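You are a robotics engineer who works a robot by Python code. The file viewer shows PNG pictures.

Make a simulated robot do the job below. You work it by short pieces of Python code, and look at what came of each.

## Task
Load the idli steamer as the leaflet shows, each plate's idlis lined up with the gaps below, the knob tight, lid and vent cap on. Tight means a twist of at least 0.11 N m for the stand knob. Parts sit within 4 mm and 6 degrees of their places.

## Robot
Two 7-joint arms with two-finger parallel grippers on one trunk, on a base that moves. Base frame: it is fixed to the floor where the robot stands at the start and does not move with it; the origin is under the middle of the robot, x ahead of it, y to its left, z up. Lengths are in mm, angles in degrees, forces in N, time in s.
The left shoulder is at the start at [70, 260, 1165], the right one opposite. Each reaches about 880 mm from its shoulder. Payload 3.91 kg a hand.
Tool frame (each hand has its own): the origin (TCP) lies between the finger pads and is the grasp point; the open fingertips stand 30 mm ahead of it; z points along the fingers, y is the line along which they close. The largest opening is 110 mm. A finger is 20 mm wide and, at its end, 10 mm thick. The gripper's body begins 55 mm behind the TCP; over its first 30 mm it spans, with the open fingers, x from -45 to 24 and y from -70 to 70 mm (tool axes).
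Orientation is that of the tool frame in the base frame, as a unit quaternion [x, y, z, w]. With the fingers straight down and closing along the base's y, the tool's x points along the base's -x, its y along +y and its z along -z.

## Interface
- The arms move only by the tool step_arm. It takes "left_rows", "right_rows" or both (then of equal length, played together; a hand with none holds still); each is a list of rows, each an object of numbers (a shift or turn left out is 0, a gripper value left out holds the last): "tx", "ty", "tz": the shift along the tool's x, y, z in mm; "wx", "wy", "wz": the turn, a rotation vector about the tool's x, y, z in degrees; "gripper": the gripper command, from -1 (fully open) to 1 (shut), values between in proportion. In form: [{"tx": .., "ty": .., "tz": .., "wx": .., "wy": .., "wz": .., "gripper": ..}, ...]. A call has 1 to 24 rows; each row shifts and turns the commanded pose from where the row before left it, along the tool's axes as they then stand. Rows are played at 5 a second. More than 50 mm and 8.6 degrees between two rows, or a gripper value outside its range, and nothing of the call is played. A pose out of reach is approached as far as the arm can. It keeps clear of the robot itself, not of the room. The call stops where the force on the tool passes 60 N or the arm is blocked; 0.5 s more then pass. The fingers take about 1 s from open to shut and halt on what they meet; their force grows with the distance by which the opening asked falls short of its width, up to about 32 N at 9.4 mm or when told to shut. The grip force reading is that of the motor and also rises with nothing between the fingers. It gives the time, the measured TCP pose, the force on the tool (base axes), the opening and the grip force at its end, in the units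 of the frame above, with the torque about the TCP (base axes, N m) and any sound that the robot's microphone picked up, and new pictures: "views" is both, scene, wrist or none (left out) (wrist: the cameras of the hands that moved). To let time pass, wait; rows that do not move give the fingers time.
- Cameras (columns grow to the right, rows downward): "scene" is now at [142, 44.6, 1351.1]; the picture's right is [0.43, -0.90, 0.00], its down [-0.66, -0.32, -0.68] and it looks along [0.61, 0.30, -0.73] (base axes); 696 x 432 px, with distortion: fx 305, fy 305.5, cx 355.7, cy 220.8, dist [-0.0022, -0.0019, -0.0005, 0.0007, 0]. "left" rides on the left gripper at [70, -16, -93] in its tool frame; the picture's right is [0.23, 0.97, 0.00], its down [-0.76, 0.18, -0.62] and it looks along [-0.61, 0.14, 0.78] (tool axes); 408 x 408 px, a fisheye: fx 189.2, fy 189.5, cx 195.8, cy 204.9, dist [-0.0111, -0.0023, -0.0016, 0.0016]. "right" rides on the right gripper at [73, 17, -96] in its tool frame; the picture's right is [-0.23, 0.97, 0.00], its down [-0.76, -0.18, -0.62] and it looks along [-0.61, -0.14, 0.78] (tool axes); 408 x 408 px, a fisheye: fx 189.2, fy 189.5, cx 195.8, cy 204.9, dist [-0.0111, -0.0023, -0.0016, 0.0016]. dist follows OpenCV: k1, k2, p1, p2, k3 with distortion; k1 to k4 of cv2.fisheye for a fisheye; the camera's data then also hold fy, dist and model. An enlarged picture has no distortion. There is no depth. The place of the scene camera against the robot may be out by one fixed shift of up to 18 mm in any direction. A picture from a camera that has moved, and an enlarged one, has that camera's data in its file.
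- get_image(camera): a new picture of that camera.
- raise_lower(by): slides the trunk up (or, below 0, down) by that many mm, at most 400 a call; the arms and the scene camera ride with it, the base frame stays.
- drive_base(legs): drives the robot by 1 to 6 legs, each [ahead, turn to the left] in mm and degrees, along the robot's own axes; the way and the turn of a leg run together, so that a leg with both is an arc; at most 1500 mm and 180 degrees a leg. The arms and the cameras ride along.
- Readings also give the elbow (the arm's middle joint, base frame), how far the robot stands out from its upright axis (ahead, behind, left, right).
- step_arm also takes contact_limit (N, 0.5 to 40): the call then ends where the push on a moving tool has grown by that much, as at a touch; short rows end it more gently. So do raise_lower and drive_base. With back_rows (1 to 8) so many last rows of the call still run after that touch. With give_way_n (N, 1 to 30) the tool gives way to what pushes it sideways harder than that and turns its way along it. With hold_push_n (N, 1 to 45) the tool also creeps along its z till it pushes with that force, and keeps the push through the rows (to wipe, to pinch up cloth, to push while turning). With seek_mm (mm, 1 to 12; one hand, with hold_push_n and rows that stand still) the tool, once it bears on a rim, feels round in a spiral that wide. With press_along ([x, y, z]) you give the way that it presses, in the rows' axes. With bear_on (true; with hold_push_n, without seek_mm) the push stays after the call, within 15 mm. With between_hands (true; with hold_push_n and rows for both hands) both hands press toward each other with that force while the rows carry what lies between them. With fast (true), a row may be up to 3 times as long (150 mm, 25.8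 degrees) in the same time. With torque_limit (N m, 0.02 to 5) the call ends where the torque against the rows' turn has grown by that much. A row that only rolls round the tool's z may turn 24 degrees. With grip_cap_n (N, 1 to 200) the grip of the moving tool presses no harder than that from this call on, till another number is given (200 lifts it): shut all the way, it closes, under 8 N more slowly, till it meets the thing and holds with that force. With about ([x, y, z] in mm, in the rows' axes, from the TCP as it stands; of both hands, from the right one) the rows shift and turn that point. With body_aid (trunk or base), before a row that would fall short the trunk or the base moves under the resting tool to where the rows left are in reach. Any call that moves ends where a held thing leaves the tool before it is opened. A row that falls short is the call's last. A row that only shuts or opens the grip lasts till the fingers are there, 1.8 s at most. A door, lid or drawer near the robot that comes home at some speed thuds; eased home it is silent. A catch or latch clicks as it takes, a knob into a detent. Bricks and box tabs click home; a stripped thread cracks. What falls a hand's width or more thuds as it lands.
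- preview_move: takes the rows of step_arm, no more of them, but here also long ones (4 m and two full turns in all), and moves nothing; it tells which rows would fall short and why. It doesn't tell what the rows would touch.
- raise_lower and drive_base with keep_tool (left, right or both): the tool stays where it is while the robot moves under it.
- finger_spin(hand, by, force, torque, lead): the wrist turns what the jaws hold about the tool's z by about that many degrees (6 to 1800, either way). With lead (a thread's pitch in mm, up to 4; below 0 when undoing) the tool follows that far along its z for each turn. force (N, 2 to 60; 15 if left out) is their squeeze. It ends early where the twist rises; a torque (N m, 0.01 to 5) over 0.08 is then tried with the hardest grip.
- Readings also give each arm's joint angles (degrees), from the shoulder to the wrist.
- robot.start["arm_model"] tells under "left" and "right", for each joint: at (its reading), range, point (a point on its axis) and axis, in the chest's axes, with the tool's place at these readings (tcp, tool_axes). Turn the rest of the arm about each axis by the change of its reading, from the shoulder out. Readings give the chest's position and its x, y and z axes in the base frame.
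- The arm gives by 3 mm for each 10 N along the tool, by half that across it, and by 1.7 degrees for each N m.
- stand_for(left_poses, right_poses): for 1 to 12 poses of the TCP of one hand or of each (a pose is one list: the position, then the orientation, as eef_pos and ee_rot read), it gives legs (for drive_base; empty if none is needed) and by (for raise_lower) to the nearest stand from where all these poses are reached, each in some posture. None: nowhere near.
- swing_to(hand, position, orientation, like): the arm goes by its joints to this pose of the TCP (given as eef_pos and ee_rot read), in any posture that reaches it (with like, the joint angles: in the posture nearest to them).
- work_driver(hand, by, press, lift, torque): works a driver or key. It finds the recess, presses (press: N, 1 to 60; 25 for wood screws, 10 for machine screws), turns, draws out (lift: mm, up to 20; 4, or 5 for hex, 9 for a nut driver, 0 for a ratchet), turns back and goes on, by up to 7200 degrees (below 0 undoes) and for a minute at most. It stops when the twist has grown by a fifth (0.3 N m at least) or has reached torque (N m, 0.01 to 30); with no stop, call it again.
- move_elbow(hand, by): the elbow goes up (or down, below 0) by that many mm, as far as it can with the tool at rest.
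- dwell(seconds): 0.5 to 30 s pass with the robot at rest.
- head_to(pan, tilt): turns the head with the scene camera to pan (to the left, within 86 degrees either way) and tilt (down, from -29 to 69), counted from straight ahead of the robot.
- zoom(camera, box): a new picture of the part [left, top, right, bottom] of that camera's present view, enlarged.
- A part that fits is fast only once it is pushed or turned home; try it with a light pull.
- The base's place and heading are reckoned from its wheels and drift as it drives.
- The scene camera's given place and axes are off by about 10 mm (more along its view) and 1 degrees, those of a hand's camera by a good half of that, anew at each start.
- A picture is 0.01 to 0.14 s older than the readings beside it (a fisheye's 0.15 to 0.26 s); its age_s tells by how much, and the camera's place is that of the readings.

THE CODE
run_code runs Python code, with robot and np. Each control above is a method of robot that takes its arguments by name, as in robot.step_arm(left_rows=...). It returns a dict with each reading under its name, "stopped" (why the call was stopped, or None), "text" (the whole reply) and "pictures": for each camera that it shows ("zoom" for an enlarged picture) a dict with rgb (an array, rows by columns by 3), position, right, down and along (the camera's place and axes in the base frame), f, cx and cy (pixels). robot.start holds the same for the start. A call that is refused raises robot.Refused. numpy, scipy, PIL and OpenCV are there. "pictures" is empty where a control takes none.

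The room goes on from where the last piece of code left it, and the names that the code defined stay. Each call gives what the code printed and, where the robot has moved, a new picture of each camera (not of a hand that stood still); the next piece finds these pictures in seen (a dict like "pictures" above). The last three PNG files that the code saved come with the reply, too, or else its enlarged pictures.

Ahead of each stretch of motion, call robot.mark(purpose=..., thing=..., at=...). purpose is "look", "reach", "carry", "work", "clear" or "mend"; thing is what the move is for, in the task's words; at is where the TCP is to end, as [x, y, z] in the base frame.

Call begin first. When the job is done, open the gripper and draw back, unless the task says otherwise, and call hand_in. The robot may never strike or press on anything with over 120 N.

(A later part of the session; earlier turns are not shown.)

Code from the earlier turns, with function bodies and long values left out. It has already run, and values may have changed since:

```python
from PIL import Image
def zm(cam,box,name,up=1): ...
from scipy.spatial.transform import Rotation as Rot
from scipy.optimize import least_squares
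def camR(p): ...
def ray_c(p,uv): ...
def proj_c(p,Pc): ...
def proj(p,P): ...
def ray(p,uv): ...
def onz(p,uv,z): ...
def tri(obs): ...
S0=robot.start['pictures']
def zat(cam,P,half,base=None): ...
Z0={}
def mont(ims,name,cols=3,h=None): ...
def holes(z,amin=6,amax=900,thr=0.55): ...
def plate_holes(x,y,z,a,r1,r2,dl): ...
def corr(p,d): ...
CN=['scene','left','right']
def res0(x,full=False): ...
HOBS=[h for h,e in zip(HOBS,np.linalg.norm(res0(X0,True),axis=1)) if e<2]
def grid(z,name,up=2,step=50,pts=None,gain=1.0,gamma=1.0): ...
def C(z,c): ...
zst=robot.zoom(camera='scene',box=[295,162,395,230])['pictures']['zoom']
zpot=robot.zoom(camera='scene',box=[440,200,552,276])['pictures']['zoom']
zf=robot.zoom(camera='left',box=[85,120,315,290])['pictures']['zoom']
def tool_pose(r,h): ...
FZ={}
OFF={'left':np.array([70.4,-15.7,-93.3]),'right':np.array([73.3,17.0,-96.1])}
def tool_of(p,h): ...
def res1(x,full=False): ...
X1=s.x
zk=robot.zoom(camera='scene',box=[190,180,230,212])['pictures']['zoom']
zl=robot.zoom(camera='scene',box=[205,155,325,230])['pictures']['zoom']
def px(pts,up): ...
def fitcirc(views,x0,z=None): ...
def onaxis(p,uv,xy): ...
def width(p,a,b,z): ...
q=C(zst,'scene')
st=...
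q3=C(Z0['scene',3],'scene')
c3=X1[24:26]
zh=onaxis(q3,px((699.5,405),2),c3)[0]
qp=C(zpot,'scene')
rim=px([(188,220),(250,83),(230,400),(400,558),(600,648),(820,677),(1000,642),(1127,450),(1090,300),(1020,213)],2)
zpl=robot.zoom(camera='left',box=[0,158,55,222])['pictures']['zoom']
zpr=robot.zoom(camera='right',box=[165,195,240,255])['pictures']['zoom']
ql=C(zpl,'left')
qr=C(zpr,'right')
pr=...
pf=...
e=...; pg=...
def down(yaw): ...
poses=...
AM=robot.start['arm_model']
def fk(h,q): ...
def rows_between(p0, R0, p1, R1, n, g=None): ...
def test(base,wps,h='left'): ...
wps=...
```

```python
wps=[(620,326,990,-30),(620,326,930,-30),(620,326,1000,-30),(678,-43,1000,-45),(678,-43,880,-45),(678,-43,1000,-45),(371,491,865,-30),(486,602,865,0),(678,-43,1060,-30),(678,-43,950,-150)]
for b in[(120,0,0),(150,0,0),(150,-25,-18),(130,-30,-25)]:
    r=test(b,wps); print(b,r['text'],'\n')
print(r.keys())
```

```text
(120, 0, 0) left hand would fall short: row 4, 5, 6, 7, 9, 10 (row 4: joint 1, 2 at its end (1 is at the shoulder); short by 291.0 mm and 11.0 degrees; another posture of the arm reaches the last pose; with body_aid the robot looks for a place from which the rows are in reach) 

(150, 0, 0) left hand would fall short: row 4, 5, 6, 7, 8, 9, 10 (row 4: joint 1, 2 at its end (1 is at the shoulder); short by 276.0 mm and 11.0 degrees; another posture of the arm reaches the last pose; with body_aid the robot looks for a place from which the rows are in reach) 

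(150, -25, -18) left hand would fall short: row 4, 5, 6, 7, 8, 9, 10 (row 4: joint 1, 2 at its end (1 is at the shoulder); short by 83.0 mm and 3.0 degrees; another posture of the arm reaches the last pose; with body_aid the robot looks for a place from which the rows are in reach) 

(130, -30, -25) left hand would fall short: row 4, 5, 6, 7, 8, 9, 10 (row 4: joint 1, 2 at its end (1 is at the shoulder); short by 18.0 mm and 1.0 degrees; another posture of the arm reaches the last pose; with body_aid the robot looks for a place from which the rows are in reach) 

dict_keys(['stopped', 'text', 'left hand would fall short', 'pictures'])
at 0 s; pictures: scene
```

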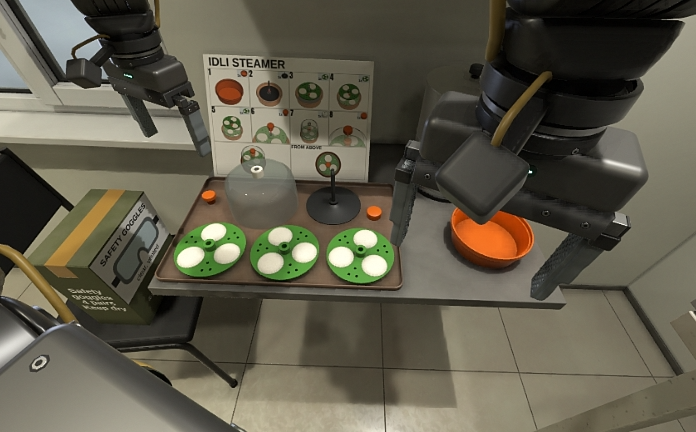

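```python
def ik(h,p,R,q0,w=0.02,qref=None):
    lo,hi=np.array(AM[h]['range']).T
    qref=np.array(q0 if qref is None else qref,float)
    def f(q):
        t,Rq,_=fk(h,q); return np.r_[t-p,Rot.from_matrix(R.as_matrix().T@Rq).as_rotvec(degrees=True)*3,(q-qref)*w]
    s=least_squares(f,np.clip(q0,lo+.1,hi-.1),bounds=(lo,hi),max_nfev=60)
    return s.x,np.linalg.norm(s.fun[:6])
def tochest(base,w,zc=1164.3):
    Rb=Rot.from_euler('z',base[2],degrees=True)
    return Rb.inv().apply(np.array(w[:3],float)-[base[0],base[1],zc]),Rb.inv()*down(w[3])
lo,hi=np.array(AM['left']['range']).T
T={'stand':(620,326,935,-30),'pot hi':(678,-43,1050,-45),'pot lo':(678,-43,880,-45),'p1':(371,491,865,-30),'p3':(504,197,865,-30),'knob':(486,602,865,-30),'lid':(541,477,1050,-30),'cap':(634,220,850,-30)}
for b in[(150,0,0),(150,-25,-18),(140,-30,-25)]:
    print(b)
    for n,w in T.items():
        p,R=tochest(b,w)
        for q0 in([110,20,-60,80,-50,50,-60],):
            q,e=ik('left',p,R,np.array([110,20,60,80,50,50,0.]),qref=[100,30,40,80,20,50,0])
            print('  ',n,q.round(0),round(e,1),'elbow',fk('left',q)[2][3].round(0))
```

```text
(150, 0, 0)
   stand [119. -23. 128. 117.  56.  13. 151.] 0.0 elbow [392. 135. 156.]
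   pot hi [124. -23. 147.  77.  84.  21. 172.] 150.3 elbow [379. 128. 177.]
   pot lo [102. -23. 147.  65.  77.  17. 172.] 138.8 elbow [423. 128.  46.]
   p1 [101.  18. 108. 142.  68. -10.  84.] 0.0 elbow [417. 402.  57.]
   p3 [117. -23. 147. 141.  53. -14. 138.] 41.3 elbow [398. 128. 138.]
   knob [117.  25. 124. 109.  39.  10. 109.] 0.0 elbow [374. 441. 138.]
   lid [126.  -8. 102. 120.  66.  27. 126.] 0.0 elbow [382. 240. 215.]
   cap [115. -23. 147. 110.  46.   8. 162.] 22.4 elbow [404. 128. 124.]
(150, -25, -18)
   stand [110.  -2. 104. 130.  67.   7. 130.] 0.0 elbow [428. 279. 124.]
   pot hi [138. -23. 147. 106.  63.  30. 172.] 56.5 elbow [326. 128. 247.]
   pot lo [116. -23. 147. 101.  57.  15. 172.] 56.2 elbow [401. 128. 130.]
   p1 [129.  54.  93. 137.  49.  -9.  71.] 0.0 elbow [225. 584. 121.]
   p3 [116.  -6. 147. 144.  33. -11. 145.] 33.3 elbow [420. 239. 145.]
   knob [140.  52. 103. 107.  30.  13.  95.] 0.0 elbow [209. 577. 155.]
   lid [133.  17.  86. 124.  57.  27. 107.] 0.0 elbow [328. 398. 242.]
   cap [ 99. -17. 115. 128.  67.  -6. 150.] 0.0 elbow [437. 175.  45.]
(140, -30, -25)
   stand [113.  10. 102. 132.  63.   7. 125.] 0.0 elbow [412. 353. 137.]
   pot hi [142. -23. 147. 112.  51.  31. 172.] 23.3 elbow [310. 128. 263.]
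   pot lo [119. -23. 147. 110.  47.  11. 172.] 24.0 elbow [394. 128. 147.]
   p1 [139.  62.  79. 133.  51.  -6.  70.] 0.0 elbow [165. 608. 117.]
   p3 [119.  12. 147. 144.  24. -11. 139.] 41.9 elbow [402. 357. 156.]
   knob [151.  59.  89. 104.  31.  15.  93.] 0.0 elbow [151. 600. 148.]
   lid [139.  25.  80. 123.  53.  28. 104.] 0.0 elbow [282. 446. 254.]
   cap [ 99.  -6. 114. 131.  66.  -8. 143.] 0.0 elbow [446. 250.  49.]
at 0 s; pictures: none, as the robot has not moved
```

```python
def families(h,p,R,n=14,seed=0,freeyaw=True):
    lo,hi=np.array(AM[h]['range']).T; mid=(lo+hi)/2; half=(hi-lo)/2
    rng=np.random.default_rng(seed); out=[]
    def f(q):
        t,Rq,_=fk(h,q); e=Rot.from_matrix(R.as_matrix().T@Rq).as_rotvec(degrees=True)
        ez=(Rq[:,2]-R.as_matrix()[:,2])*170 if freeyaw else e*3
        return np.r_[t-p,ez,((q-mid)/half)**3*2]
    for i in range(n):
        q0=rng.uniform(lo,hi); q0[3]=90; q0[6]=0
        s=least_squares(f,q0,bounds=(lo,hi),max_nfev=50)
        if np.linalg.norm(s.fun[:6])<1.5 and not any(np.abs(s.x[:6]-o[:6]).max()<12 for o in out): out.append(s.x)
    return out
def yawof(R): x=R[:,0]; return np.degrees(np.arctan2(-x[1],-x[0]))
import time; t0=time.time()
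for b in[(150,0,0),(140,-30,-25)]:
    print(b)
    for n in('stand','pot hi','pot lo','p1','p3'):
        p,R=tochest(b,T[n])
        for q in families('left',p,R,8):
            t,Rq,pts=fk('left',q)
            print('  ',n,q.round(0),'yaw at j7=0:',round(yawof(Rq)+b[2]-q[6]),'elbow',pts[3].round(0))
print(time.time()-t0)
```

```text
(150, 0, 0)
   stand [124. -19. 137. 118.  46.  14.  31.] yaw at j7=0: -179 elbow [385. 158. 185.]
   stand [-55. 141.  40. 117. -55.  13. -33.] yaw at j7=0: 199 elbow [335. 480. 160.]
   stand [ 117.   44. -124.  117.  -68.   10.   24.] yaw at j7=0: -159 elbow [336. 505. 116.]
   pot hi [ 125.  -11. -119.   77.  -62.   41.  -34.] yaw at j7=0: 181 elbow [379. 160. 196.]
   pot lo [ 102.  -11. -117.   75.  -64.   19.  -32.] yaw at j7=0: 182 elbow [431. 161.  65.]
   p1 [113.  22. 118. 141.  49. -12.  38.] yaw at j7=0: -116 elbow [387. 430. 121.]
   p1 [ -7. 114. -35. 141. -44. -13.  38.] yaw at j7=0: -130 elbow [112. 612. 136.]
   p3 [ 106.   24. -122.  139.  -62.   -9.   37.] yaw at j7=0: -198 elbow [417. 392.  80.]
(140, -30, -25)
   stand [120.  12. 109. 132.  52.   7.  33.] yaw at j7=0: -154 elbow [390. 365. 175.]
   stand [ -2. 119. -23. 132. -52.   7.  33.] yaw at j7=0: -153 elbow [105. 595. 174.]
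   pot hi [ 130.   26. -123.  111.  -66.   29.    9.] yaw at j7=0: -195 elbow [349. 405. 213.]
   pot lo [ 106.   28. -121.  110.  -64.    6.   20.] yaw at j7=0: -195 elbow [408. 412.  82.]
   p1 [ -18.  121. -108.  133.   33.   -6.   33.] yaw at j7=0: -100 elbow [112. 599. 165.]
   p1 [132.  63.  82. 133.  56.  -6.  33.] yaw at j7=0: -100 elbow [177. 610. 101.]
   p1 [   3.  125. -112.  133.   16.   -6.   32.] yaw at j7=0: -100 elbow [ 49. 586. 193.]
3.985374927520752
at 0 s; pictures: none, as the robot has not moved
```

```python
lo,hi=np.array(AM['left']['range']).T; mid=(lo+hi)/2; half=(hi-lo)/2
def ikA(p,R,q0,h='left'):
    def f(q):
        t,Rq,_=fk(h,np.r_[q,0]); return np.r_[t-p,(Rq[:,2]-R.as_matrix()[:,2])*170,((q-mid[:6])/half[:6])**5*2]
    s=least_squares(f,np.clip(q0[:6],lo[:6]+.1,hi[:6]-.1),bounds=(lo[:6],hi[:6]),max_nfev=40)
    return s.x,np.linalg.norm(s.fun[:6])
T['p2']=(438,345,865,-30)
def arc(s,th):
    a=np.radians(th) if th else 1e-6
    return (s*np.sin(a)/a,s*(1-np.cos(a))/a,th)
for s_,th,up in[(150,0,0),(150,0,100),(120,-10,0),(120,-10,100),(130,-15,100),(130,-15,170),(90,-20,100)]:
    b=arc(s_,th); print(s_,th,up,np.round(b))
    for n in('pot hi','pot lo','stand','p3','p2','p1','knob','lid'):
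        p,R=tochest(b,T[n],1164.3+up)
        q,e=ikA(p,R,np.array([105,35,-115,110,-62,10.]))
        t,Rq,pts=fk('left',np.r_[q,0])
        print('  ',n,q.round(0),round(e,1),'margin',np.minimum(q-lo[:6],hi[:6]-q).min().round(0),'yaw0',round((yawof(Rq)+b[2])%360-360),'elbow',pts[3].round(0))
```

```text
150 0 0 [150.   0.   0.]
   pot hi [ 124.  -11. -118.   76.  -64.   40.] 0.0 margin 12.0 yaw0 -178 elbow [382. 161. 193.]
   pot lo [ 102.  -11. -116.   75.  -65.   18.] 0.0 margin 12.0 yaw0 -177 elbow [432. 163.  61.]
   stand [ 117.   44. -124.  117.  -69.   10.] 0.0 margin 15.0 yaw0 -159 elbow [336. 506. 114.]
   p3 [ 105.   25. -121.  139.  -64.   -9.] 0.0 margin 5.0 yaw0 -198 elbow [417. 395.  74.]
   p2 [ 119.   52. -147.  144.  -54.  -10.] 19.1 margin 0.0 yaw0 -168 elbow [299. 548.  95.]
   p1 [  0. 110. -36. 142. -51. -12.] 0.1 margin 2.0 yaw0 -130 elbow [ 94. 621. 115.]
   knob [  95.   89. -102.  105.  -83.   -2.] 0.1 margin 1.0 yaw0 -106 elbow [107. 638.  -3.]
   lid [ 154.   63. -145.  119.  -83.   24.] 0.1 margin 1.0 yaw0 -135 elbow [177. 587. 160.]
150 0 100 [150.   0.   0.]
   pot hi [ 111.  -10. -116.   78.  -64.   27.] 0.0 margin 13.0 yaw0 -179 elbow [417. 165. 120.]
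   pot lo [  87.  -12. -115.   65.  -67.    8.] 0.0 margin 11.0 yaw0 -169 elbow [434. 155. -30.]
   stand [  99.   45. -119.  112.  -66.   -2.] 0.0 margin 18.0 yaw0 -155 elbow [356. 507.  32.]
   p3 [  87.   26. -121.  128.  -65.  -22.] 0.0 margin 16.0 yaw0 -189 elbow [421. 400. -36.]
   p2 [  82.   58. -120.  138.  -67.  -30.] 0.0 margin 6.0 yaw0 -165 elbow [289. 566. -48.]
   p1 [ 12.  93. -54. 131. -55. -24.] 0.0 margin 13.0 yaw0 -122 elbow [ 90. 639.  -4.]
   knob [ 67.  85. -94.  98. -64.  -6.] 0.0 margin 20.0 yaw0 -102 elbow [130. 634. -27.]
   lid [ 133.   69. -136.  121.  -79.   10.] 0.0 margin 5.0 yaw0 -136 elbow [197. 606.  90.]
120 -10 0 [119. -10. -10.]
   pot hi [ 124.    3. -121.   84.  -64.   37.] 0.0 margin 20.0 yaw0 -181 elbow [393. 250. 200.]
   pot lo [ 103.    4. -118.   84.  -64.   16.] 0.0 margin 20.0 yaw0 -180 elbow [443. 257.  70.]
   stand [ 122.   59. -129.  118.  -73.    9.] 0.0 margin 11.0 yaw0 -155 elbow [264. 571.  99.]
   p3 [ 106.   39. -124.  143.  -65.  -11.] 0.1 margin 1.0 yaw0 -197 elbow [372. 480.  68.]
   p2 [ 125.   74. -147.  144.  -68.   -7.] 21.9 margin 0.0 yaw0 -163 elbow [182. 620.  47.]
   p1 [ 13. 120. -66. 138. -34. -11.] 0.0 margin 6.0 yaw0 -121 elbow [ 46. 603. 161.]
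   knob [ 21. 107. -53. 105. -57.   8.] 0.0 margin 27.0 yaw0 -106 elbow [ 55. 629.  89.]
   lid [ 154.   69. -147.  116.  -84.   19.] 78.4 margin 0.0 yaw0 -138 elbow [160. 607. 126.]
120 -10 100 [119. -10. -10.]
   pot hi [ 112.    4. -119.   86.  -64.   24.] 0.0 margin 20.0 yaw0 -182 elbow [427. 257. 128.]
   pot lo [  89.    3. -116.   75.  -64.    6.] 0.0 margin 20.0 yaw0 -173 elbow [449. 251. -20.]
   stand [ 100.   60. -120.  113.  -69.   -3.] 0.0 margin 15.0 yaw0 -151 elbow [282. 574.  24.]
   p3 [  85.   40. -120.  132.  -66.  -24.] 0.0 margin 12.0 yaw0 -187 elbow [373. 485. -40.]
   p2 [  74.   75. -111.  138.  -67.  -30.] 0.0 margin 6.0 yaw0 -158 elbow [190. 617. -47.]
   p1 [ 45. 103. -97. 128. -42. -21.] 0.0 margin 16.0 yaw0 -115 elbow [ 28. 635.  37.]
   knob [ 42.  96. -79.  97. -53.   0.] 0.0 margin 31.0 yaw0 -101 elbow [ 70. 639.   9.]
   lid [ 144.   78. -147.  115.  -84.    8.] 34.1 margin 0.0 yaw0 -132 elbow [147. 627.  62.]
130 -15 100 [129. -17. -15.]
   pot hi [ 113.   12. -119.   96.  -64.   20.] 0.0 margin 20.0 yaw0 -188 elbow [421. 312. 134.]
   pot lo [  90.   11. -116.   85.  -64.    2.] 0.0 margin 20.0 yaw0 -179 elbow [446. 307. -15.]
   stand [ 101.   70. -120.  119.  -71.   -6.] 0.0 margin 13.0 yaw0 -152 elbow [223. 607.  16.]
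   p3 [  84.   48. -121.  137.  -67.  -29.] 0.0 margin 7.0 yaw0 -190 elbow [342. 521. -46.]
   p2 [ 56.  85. -98. 141. -63. -33.] 0.1 margin 3.0 yaw0 -154 elbow [123. 634. -40.]
   p1 [  49.  110. -110.  128.  -32.  -20.] 0.1 margin 16.0 yaw0 -109 elbow [-16. 625.  59.]
   knob [ 51. 103. -97.  98. -45.   3.] 0.0 margin 39.0 yaw0 -100 elbow [ 25. 636.  31.]
   lid [ 138.   81. -147.  111.  -84.    7.] 88.7 margin 0.0 yaw0 -132 elbow [142. 630.  42.]
130 -15 170 [129. -17. -15.]
   pot hi [ 104.   12. -118.   94.  -64.   12.] 0.0 margin 20.0 yaw0 -186 elbow [438. 312.  75.]
   pot lo [  80.   10. -113.   76.  -63.   -4.] 0.0 margin 21.0 yaw0 -172 elbow [439. 300. -80.]
   stand [  82.   69. -110.  112.  -65.  -12.] 0.0 margin 19.0 yaw0 -146 elbow [231. 602. -33.]
   p3 [  68.   49. -113.  126.  -64.  -35.] 0.0 margin 18.0 yaw0 -177 elbow [ 316.  526. -114.]
   p2 [ 28.  79. -80. 129. -52. -38.] 0.0 margin 15.0 yaw0 -140 elbow [122. 626. -85.]
   p1 [  6.  97. -87. 119. -10. -22.] 0.0 margin 25.0 yaw0 -109 elbow [ 70. 639.  17.]
   knob [ 23.  94. -84.  90. -29.   3.] 0.0 margin 53.0 yaw0 -104 elbow [ 74. 640.  -1.]
   lid [ 22. 105. -44. 120. -65.   2.] 0.0 margin 19.0 yaw0 -128 elbow [ 62. 631.  79.]
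90 -20 100 [ 88. -16. -20.]
   pot hi [ 113.   18. -121.   92.  -65.   21.] 0.0 margin 19.0 yaw0 -183 elbow [416. 351. 128.]
   pot lo [  89.   18. -116.   82.  -64.    3.] 0.0 margin 20.0 yaw0 -175 elbow [439. 348. -17.]
   stand [ 102.   75. -119.  113.  -72.   -4.] 0.0 margin 12.0 yaw0 -147 elbow [194. 619.  10.]
   p3 [  83.   56. -118.  134.  -67.  -26.] 0.0 margin 10.0 yaw0 -183 elbow [300. 559. -43.]
   p2 [ 28.  90. -69. 137. -59. -29.] 0.0 margin 7.0 yaw0 -149 elbow [ 95. 638. -23.]
   p1 [  45.  111. -110.  125.  -28.  -16.] 0.1 margin 19.0 yaw0 -111 elbow [-16. 623.  70.]
   knob [ 34. 104. -89.  94. -35.   8.] 0.0 margin 43.0 yaw0 -104 elbow [ 36. 635.  51.]
   lid [ 14. 120. -41. 118. -54.  15.] 0.0 margin 26.0 yaw0 -128 elbow [ 52. 597. 174.]
at 0 s; pictures: none, as the robot has not moved
```

```python
sc=C(S0['scene'],'scene'); rc=C(S0['right'],'right'); lc=C(S0['left'],'left')
nvec=np.array([np.cos(np.radians(24.3)),np.sin(np.radians(24.3)),0]); lvec=np.array([-nvec[1],nvec[0],0])
def nl(P): P=np.atleast_2d(P); return np.c_[P@nvec,P@lvec,P[:,2]]
print('leaflet bottom',nl(onz(C(zst,'scene'),px([(988,262)],2),828)),nl(onz(C(zl,'scene'),px([(106,247)],2),828)))
zr2=robot.zoom(camera='right',box=[310,190,408,288])['pictures']['zoom']
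grid(zr2,'a.png',2)
zs2=robot.zoom(camera='scene',box=[380,40,696,240])['pictures']['zoom']
t,R=tool_of(S0['right'],'right')
pts=[t+R@np.array([x,y,z]) for x in(24,) for y in(-100,-90,-80,-70,70,80,90,100) for z in(-55,-85,-115)]
grid(zs2,'b.png',2,pts=proj(C(zs2,'scene'),np.array(pts)),gamma=0.6)
zs3=robot.zoom(camera='scene',box=[195,45,385,190])['pictures']['zoom']
print('rice cooker base',nl(onz(sc,[(425,196),(445,202)],816)))
```

```text
leaflet bottom [[780.93 -45.67 828.  ]] [[780.67 369.15 828.  ]]
rice cooker base [[ 749.1  -198.94  816.  ]
 [ 728.8  -248.82  816.  ]]
at 0 s; pictures: a.png, b.png
```

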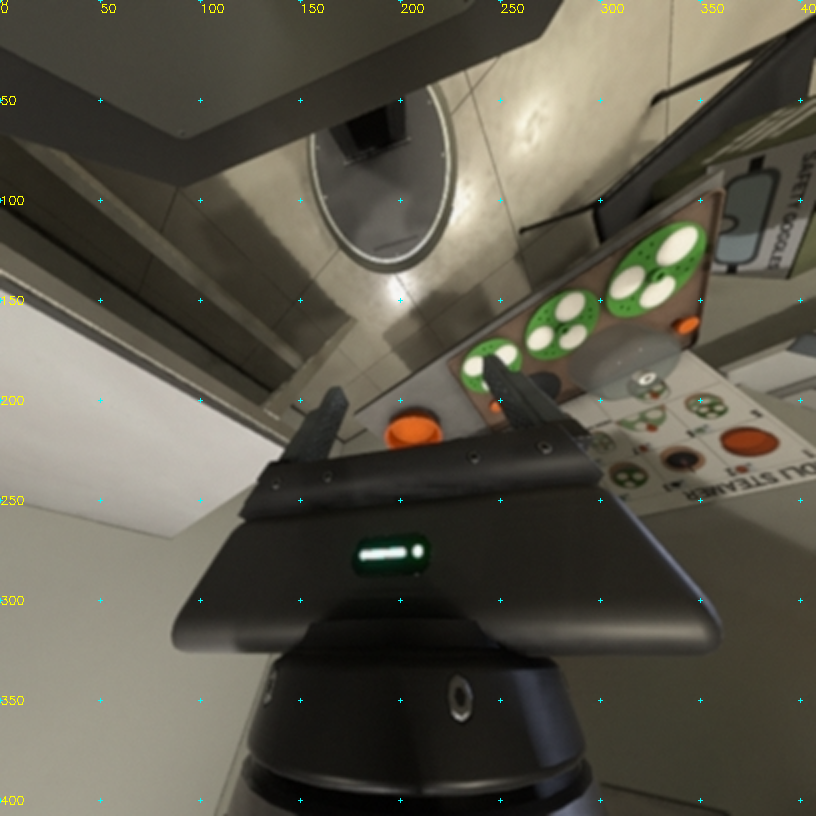

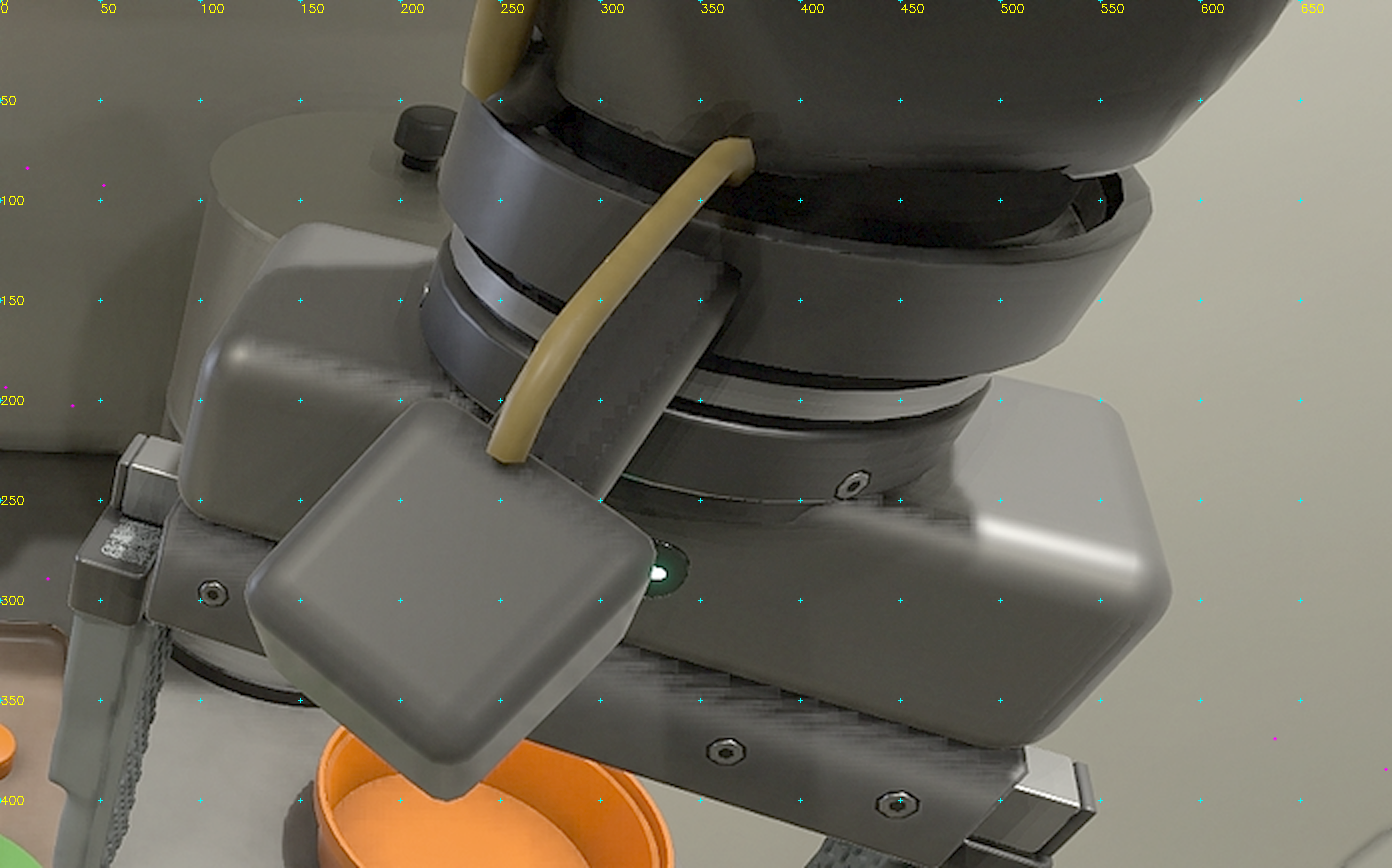

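```python
UP=140; DR=160; B=(DR,0,0); ZC=1164.3+UP
# left swing target
pL,RL=tochest(B,(620,326,1130,-50),ZC)
qa,e=ikA(pL,RL,np.array([105,45,-120,110,-66,0.]))
qa,e=ik('left',pL,RL,np.r_[qa,100]); print(qa,e,fk('left',qa)[2][3])
q0=np.array(AM['left']['at'])
for s_ in np.linspace(0,1,7):
    t,Rq,pts=fk('left',q0+(qa-q0)*s_); print(t+[0,0,ZC],Rq[:,2],pts[3]+[0,0,ZC])
# right park
def tilted(psi,pitch): return Rot.from_euler('z',psi,degrees=True)*Rot.from_euler('y',-pitch,degrees=True)*Rot.from_quat([0,1,0,0])
POT=np.array([678,-43.,0])
for psi,az,pitch in[(50,40,55),(35,30,55),(20,25,50),(65,55,55)]:
    R=tilted(psi,pitch); cam=POT-310*np.array([np.cos(np.radians(az)),np.sin(np.radians(az)),0])+[0,0,935]
    p=cam-R.apply(OFF['right'])
    pp=p-[DR,0,UP]
    r=robot.preview_move(right_rows=rows_between(np.array(robot.start['right_eef_pos']),down(0),pp,R,12))
    print(psi,az,p,r['text'])
    q,e=ik('right',p-[DR,0,ZC],R,np.array(AM['right']['at'])); print('   ',q.round(0),round(e,1),fk('right',q)[2][3])
```

```text
[ 126.03   44.19 -125.46  119.33  -70.09   17.56  110.3 ] 0.0019398524851427913 [314.14 505.53 155.61]
[ 403.1  497.7 1242.3] [ 0. -0. -1.] [ 159.6  537.4 1547.5]
[ 345.53  553.1  1194.8 ] [ 0.1  -0.18 -0.98] [  71.6   598.96 1475.23]
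[ 338.42  523.72 1117.8 ] [ 0.14 -0.4  -0.9 ] [  55.73  632.89 1373.85]
[ 371.87  439.63 1068.51] [ 0.08 -0.56 -0.83] [ 111.86  637.17 1297.05]
[ 408.28  350.66 1061.44] [-0.04 -0.55 -0.83] [ 205.98  613.82 1285.05]
[ 434.05  304.53 1081.27] [-0.1  -0.36 -0.93] [ 287.86  567.86 1347.02]
[ 460.  326. 1130.] [-0. -0. -1.] [ 314.14  505.53 1459.91]
50 40 [ 531.17 -160.68  939.92] right hand would fall short: row 5, 6, 7, 8, 9, 10, 11, 12 (row 5: joint 4 at its end (1 is at the shoulder); short by 21.0 mm and 4.0 degrees; another posture of the arm reaches the last pose; with body_aid the robot looks for a place from which the rows are in reach)
    [  79.   11. -147.  141.  -84. -108. -162.] 28.9 [ 433.68 -312.91  -94.99]
35 30 [ 518.21 -142.66  939.92] right hand would fall short: row 5, 6, 7, 8, 9, 10, 11, 12 (row 5: joint 4 at its end (1 is at the shoulder); short by 19.0 mm and 3.0 degrees; another posture of the arm reaches the last pose; with body_aid the robot looks for a place from which the rows are in reach)
    [  73.   18. -133.  141.  -84. -103. -169.] 0.0 [ 413.27 -356.62 -130.23]
20 25 [ 516.31 -148.69  929.38] right hand would fall short: row 5, 6, 7, 8, 9, 10, 11, 12 (row 5: joint 4 at its end (1 is at the shoulder); short by 6.0 mm and 1.0 degrees; another posture of the arm reaches the last pose; with body_aid the robot looks for a place from which the rows are in reach)
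    [  82.   10. -147.  140.  -53.  -97. -172.] 16.9 [ 438.06 -309.15  -78.76]
65 55 [ 566.64 -194.67  939.92] right hand would fall short: row 5, 6, 7, 8, 9, 10, 11, 12 (row 5: joint 4 at its end (1 is at the shoulder); short by 21.0 mm and 4.0 degrees; another posture of the arm reaches the last pose; with body_aid the robot looks for a place from which the rows are in reach)
    [  82.   13. -147.  142.  -84. -105. -171.] 82.4 [ 435.45 -328.02  -76.95]
at 0 s; pictures: scene
```

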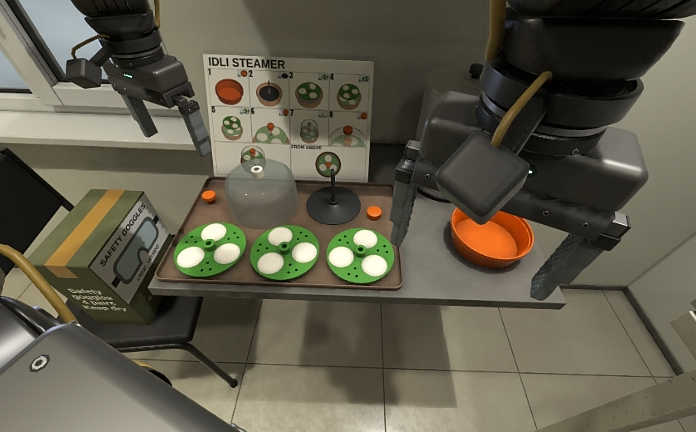

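```python
loR,hiR=np.array(AM['right']['range']).T; midR=(loR+hiR)/2; halfR=(hiR-loR)/2
qR0=np.array(AM['right']['at']); sols=[]
rng=np.random.default_rng(1)
for az in(40,55):
  cam=POT-300*np.array([np.cos(np.radians(az)),np.sin(np.radians(az)),0])+[0,0,935]
  def f(q):
    t,Rq,pts=fk('right',q); t=t+[DR,0,ZC]; c=t+Rq@OFF['right']; d=POT+[0,0,930]-c; d=Rq.T@d/np.linalg.norm(d)
    return np.r_[(c-cam),(d-np.array([-0.36,-0.1,0.927]))*150,((q-midR)/halfR)**5*4,(q-qR0)*0.02,max(0,940-t[2])]
  got=[]
  for i in range(10):
    q0=qR0 if i==0 else rng.uniform(loR,hiR)
    s=least_squares(f,q0,bounds=(loR,hiR),max_nfev=80)
    if s.cost<60 and not any(np.abs(s.x-g).max()<10 for g in got):
        got.append(s.x); t,Rq,pts=fk('right',s.x)
        print(az,round(s.cost,1),s.x.round(0),'tcp',(t+[DR,0,ZC]).round(0),'z',Rq[:,2],'x',Rq[:,0],'elbow',(pts[3]+[DR,0,ZC]).round(0),'wrist',(pts[5]+[DR,0,ZC]).round(0)); sols.append(s.x)
```

```text
40 15.2 [ 32.  61. -91. 133.  22. -23.  45.] tcp [ 544. -167.  966.] z [ 0.62  0.69 -0.37] x [-0.33 -0.2  -0.92] elbow [ 339. -578. 1127.] wrist [ 426. -298. 1035.]
40 34.6 [169. 147. 116. 130.  49. -17. -85.] tcp [ 517. -136.  944.] z [ 0.93  0.34 -0.17] x [ 0.32 -0.94 -0.12] elbow [ 182. -443.  975.] wrist [ 341. -200.  976.]
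55 9.0 [  7.  51. -77. 125.  42.  -9. -67.] tcp [ 546. -174.  940.] z [ 0.82  0.55 -0.12] x [ 0.56 -0.83  0.  ] elbow [ 269. -536. 1046.] wrist [ 389. -279.  964.]
55 29.2 [169. 135. 132. 125.  22.  -8. -70.] tcp [ 546. -174.  940.] z [ 0.82  0.55 -0.12] x [ 0.56 -0.83  0.  ] elbow [ 197. -510. 1021.] wrist [ 389. -279.  963.]
55 9.3 [-22.  32. -24. 125.  -0.  -8. -72.] tcp [ 546. -174.  940.] z [ 0.82  0.55 -0.12] x [ 0.56 -0.83  0.  ] elbow [ 133. -453.  992.] wrist [ 389. -279.  963.]
at 0 s; pictures: none, as the robot has not moved
```

```python
PLX={j:X1[18+3*(j-1):21+3*(j-1)].copy() for j in(1,2,3)}; PZ,PR1,PR2,PDL=X1[27:31]
VIEWS=[]   # dict(cam, stance, pic (given pose), obs=[(zoom,uv,j,k)])
def add_view(cam,stance,plates=(1,2,3),shift=np.zeros(3),tol=7,save=None):
    base=robot.get_image(camera=cam)['pictures'][cam]; q=C(base,cam); obs=[]; ims=[]
    for j in plates:
        M=plate_holes(PLX[j][0],PLX[j][1],PZ,PLX[j][2],PR1,PR2,PDL)+shift
        uv=proj(q,M); H,W=base['rgb'].shape[:2]
        l,t=uv.min(0)-7; r_,b=uv.max(0)+7
        if r_<0 or b<0 or l>W or t>H or min(r_,W)-max(l,0)<12 or min(b,H)-max(t,0)<12: continue
        try: z=robot.zoom(camera=cam,box=[float(max(l,0)),float(max(t,0)),float(min(r_,W)),float(min(b,H))])['pictures']['zoom']
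        except robot.Refused as e: print(e); continue
        h=holes(z,amax=2500)
        if len(h)<3: continue
        P=onz(C(z,cam),h[:,:2],PZ+shift[2])
        d=np.linalg.norm(P[:,None]-M[None],axis=2); k=d.argmin(1); ok=d.min(1)<tol+2
        if ok.sum()<3: continue
        m=np.median((P-M[k])[ok],axis=0); d=np.linalg.norm((P-m)[:,None]-M[None],axis=2); k=d.argmin(1); ok=d.min(1)<2.0
        print(cam,j,ok.sum(),'offset',m[:2]+shift[:2])
        obs+=[(z,h[i,:2],j,int(k[i])) for i in np.nonzero(ok)[0]]; ims.append(z)
    VIEWS.append(dict(cam=cam,stance=stance,pic=base,obs=obs)); return base
for c in CN: VIEWS.append(dict(cam=c,stance=0,pic=S0[c],obs=[(z,uv,j,k) for cc,z,uv,j,k in HOBS if cc==c]))
robot.mark(purpose='reach',thing='stand',at=[620,326,1130])
r=robot.raise_lower(by=UP); print(r['text'])
for c in CN: p=add_view(c,0); print(tool_of(p,c)[0] if c!='scene' else p['position'])
r=robot.swing_to(hand='left',position=[460.,326.,1130.],orientation=[float(a) for a in down(-50).as_quat()],like=[float(a) for a in qa]); print(r['text'])
p=add_view('left',0); print(tool_of(p,'left'))
```

```text
clock: 2.3
left_eef_pos: [404.0, 499.3, 1242.1]
left_ee_rot: [0.0, 1.0, -0.001, -0.001]
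left_wrist_force: [-0.9, -0.1, 0.2]
left_ft_torque: [-0.02, -0.03, 0.03]
left_finger_gap: 110.2
left_grip_force: 0.0
left_joint angles: [-13.6, 131.8, 12.7, 111.2, -68.4, 35.4, 128.2]
left_elbow: [161.3, 540.9, 1548.2]
right_eef_pos: [315.7, 28.7, 1317.0]
right_ee_rot: [-0.001, 1.0, -0.001, 0.0]
right_wrist_force: [-0.5, 0.5, 0.1]
right_ft_torque: [0.0, 0.02, 0.01]
right_finger_gap: 110.2
right_grip_force: 0.1
right_joint angles: [136.4, -0.5, -82.2, 110.6, -75.9, 45.1, -149.7]
right_elbow: [327.7, -227.0, 1581.6]
trunk travel left (down, up): [-815.0, 125.0]
robot x, y, heading: [-0.1, 4.4, 0.0]
stands out: [458.0, 284.0, 621.0, 323.0]
chest position: [0.1, 1.6, 1304.7]
chest axes: [[1.0, 0.0, -0.0005], [0.0, 1.0, -0.0005], [0.0005, 0.0005, 1.0]]
head pan, tilt: [25.8, 47.2]
scene 1 9 offset [ 0.07 -0.22]
scene 2 9 offset [-0.09 -0.08]
scene 3 9 offset [-0.18  0.03]
[ 142.6   45.  1490.2]
left 1 9 offset [1.24 0.52]
left 2 7 offset [0.83 0.96]
left 3 9 offset [0.37 1.3 ]
[ 403.71  498.78 1239.91]
right 1 9 offset [2.62 0.4 ]
right 2 9 offset [2.46 0.43]
right 3 8 offset [2.63 0.57]
[ 317.45   26.82 1317.19]
clock: 7.6
left_eef_pos: [460.2, 326.4, 1129.6]
left_ee_rot: [0.424, 0.906, 0.0, -0.001]
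left_wrist_force: [0.3, -0.2, 0.0]
left_ft_torque: [-0.01, -0.02, 0.03]
left_finger_gap: 110.2
left_grip_force: 0.1
left_joint angles: [125.4, 44.3, -124.9, 119.2, -70.5, 17.3, 110.0]
left_elbow: [320.0, 508.3, 1458.1]
right_eef_pos: [315.9, 26.0, 1317.8]
right_ee_rot: [0.0, 1.0, 0.0, 0.0]
right_wrist_force: [-0.2, -0.1, -0.5]
right_ft_torque: [0.02, 0.0, 0.01]
right_finger_gap: 110.2
right_grip_force: 0.0
right_joint angles: [136.1, -0.4, -82.2, 110.9, -75.9, 44.8, -149.5]
right_elbow: [329.9, -229.2, 1580.8]
trunk travel left (down, up): [-815.0, 125.0]
robot x, y, heading: [-0.1, 4.4, 0.0]
stands out: [522.0, 284.0, 586.0, 323.0]
chest position: [-0.1, 0.6, 1307.0]
chest axes: [[1.0, 0.0, -0.0004], [0.0, 1.0, -0.0003], [0.0004, 0.0003, 1.0]]
head pan, tilt: [25.8, 47.2]
left 1 9 offset [ 0.2  -1.97]
left 2 9 offset [ 0.19 -1.74]
left 3 9 offset [ 0.24 -1.68]
(array([ 460.57,  326.18, 1129.18]), array([[-0.64,  0.77, -0.  ],
       [ 0.77,  0.64, -0.  ],
       [ 0.  , -0.  , -1.  ]]))
at 8 s; pictures: scene, right, left, 068_zoom.png, 069_zoom.png, 070_zoom.png
```

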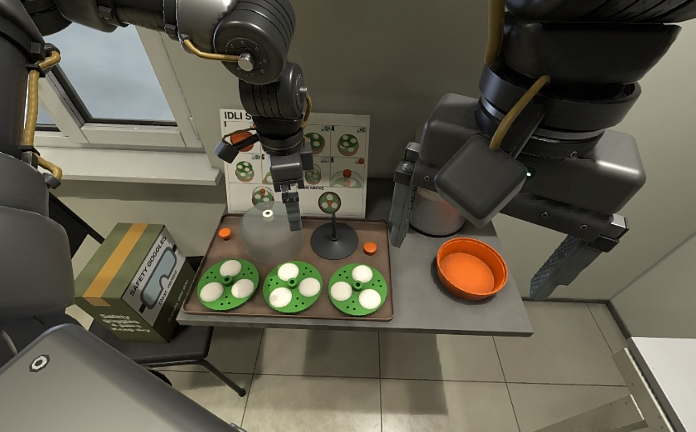

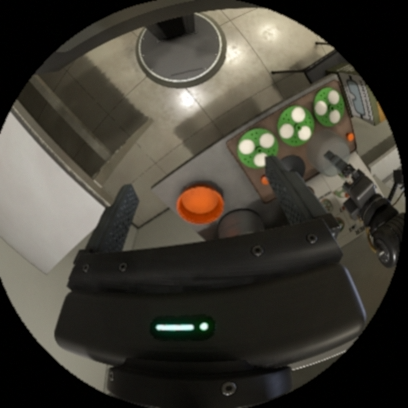

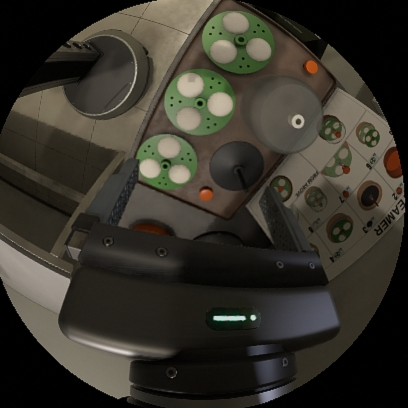

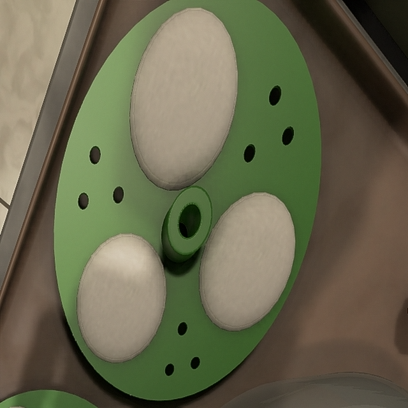

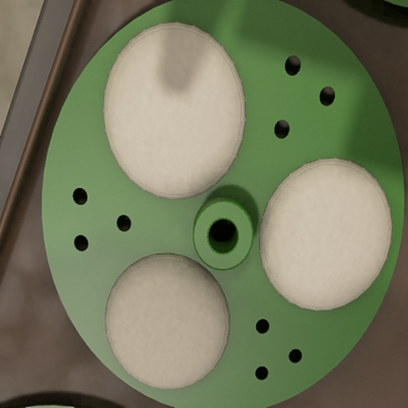

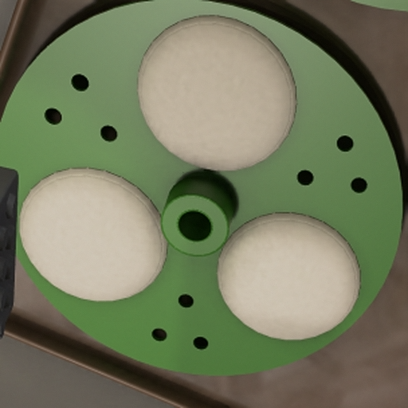

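```python
print('board corner',tri([(C(S0['scene'],'scene'),(682,277)),(C(seen['scene'],'scene'),(628,337))]))
zpotA=zat('scene',np.array([678,-43,845.]),36)
robot.mark(purpose='reach',thing='stand',at=[620,326,1130])
r=robot.drive_base(legs=[[DR,0]]); print(r['text'])
for c in CN: p=add_view(c,1,tol=12); print(tool_of(p,c)[0] if c!='scene' else p['position'])
Image.fromarray(robot.get_image(camera='scene')['pictures']['scene']['rgb']).save('a.png')
```

```text
board corner (array([ 499.84, -252.32, 1045.52]), [12.321826417931623, 12.321826417931469])
clock: 12.4
left_eef_pos: [550.1, 324.7, 1130.8]
left_ee_rot: [0.426, 0.905, 0.0, -0.001]
left_wrist_force: [0.7, 1.0, -0.2]
left_ft_torque: [0.0, 0.03, 0.0]
left_finger_gap: 110.2
left_grip_force: 0.0
left_joint angles: [125.3, 44.3, -124.9, 119.2, -70.5, 17.3, 110.0]
left_elbow: [409.6, 502.1, 1460.0]
right_eef_pos: [404.4, 24.5, 1318.9]
right_ee_rot: [0.003, 1.0, -0.001, 0.001]
right_wrist_force: [-1.0, -0.4, 0.3]
right_ft_torque: [0.0, -0.02, -0.04]
right_finger_gap: 110.2
right_grip_force: 0.2
right_joint angles: [136.1, -0.4, -82.2, 110.8, -75.9, 44.8, -149.5]
right_elbow: [417.9, -227.7, 1584.7]
trunk travel left (down, up): [-817.0, 123.0]
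robot x, y, heading: [86.9, 0.6, -0.2]
stands out: [521.0, 284.0, 586.0, 323.0]
chest position: [89.0, 0.9, 1306.3]
chest axes: [[1.0, -0.0061, -0.0001], [0.0061, 1.0, -0.0002], [0.0001, 0.0002, 1.0]]
head pan, tilt: [25.8, 47.2]
stops so far: 1
stopped in leg 1: the robot was blocked (the scanner: something stands in an arm's way); the commanded pose is now the measured one
scene 1 9 offset [-0.26 -0.55]
scene 2 9 offset [-0.8  -0.58]
scene 3 9 offset [-1.05 -0.41]
[ 231.3   43.8 1492.6]
left 1 8 offset [-1.02 -1.47]
left 2 9 offset [-1.39 -1.38]
left 3 7 offset [-1.78 -1.26]
[ 550.58  323.93 1128.78]
right 2 9 offset [-0.18 -0.29]
right 3 9 offset [-0.33 -0.02]
[ 405.08   25.09 1317.58]
at 12 s; pictures: scene, right, left, a.png
```

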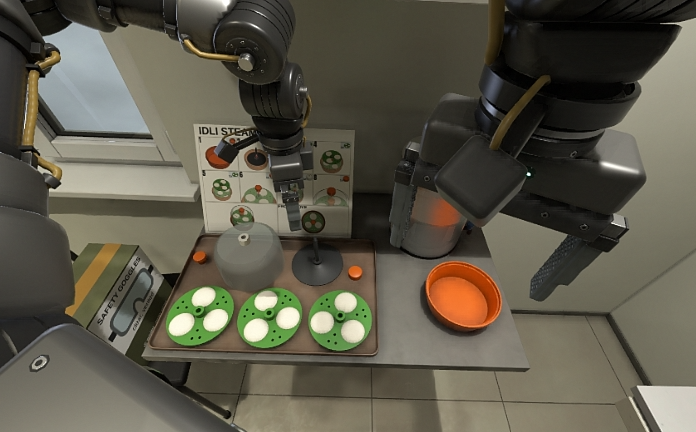

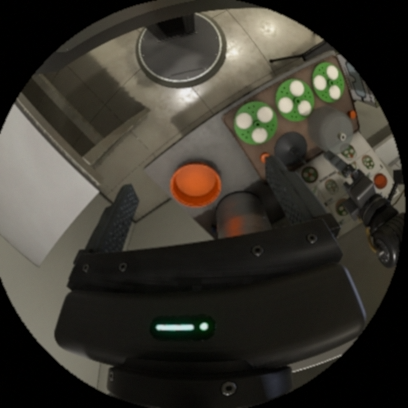

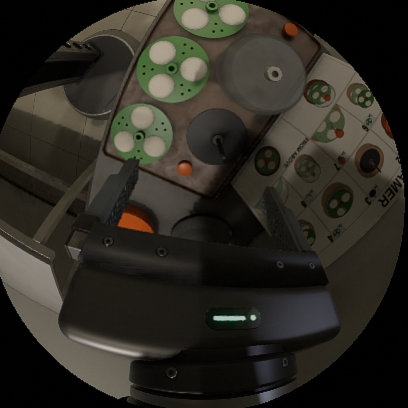

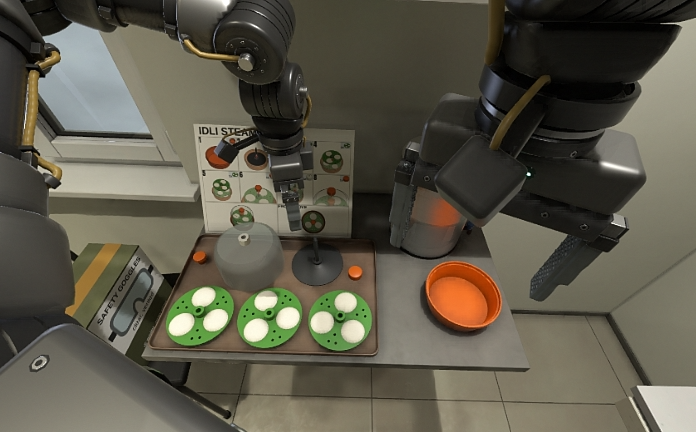

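```python
robot.mark(purpose='look',thing='what stands in the arm\'s way above the counter',at=[550,325,1130])
r=robot.head_to(pan=25.8,tilt=15); H1=r['pictures']['scene']; print({a:b for a,b in H1.items() if a!='rgb'})
grid(H1,'a.png',2,gamma=0.7)
grid(robot.get_image(camera='left')['pictures']['left'],'b.png',2.5,gamma=0.55)
grid(robot.get_image(camera='right')['pictures']['right'],'c.png',2.5,gamma=0.6);
```

```text
{'position': array([ 252.6,   53.9, 1557.9]), 'right': array([ 0.43, -0.9 ,  0.  ]), 'down': array([-0.24, -0.11, -0.97]), 'along': array([ 0.87,  0.41, -0.26]), 'f': 305.0, 'cx': 355.7, 'cy': 220.8, 'fy': 305.5, 'dist': array([-0., -0., -0.,  0.,  0.]), 'model': 'radial', 'age_s': 0.033}
at 14 s; pictures: scene, a.png, b.png, c.png
```

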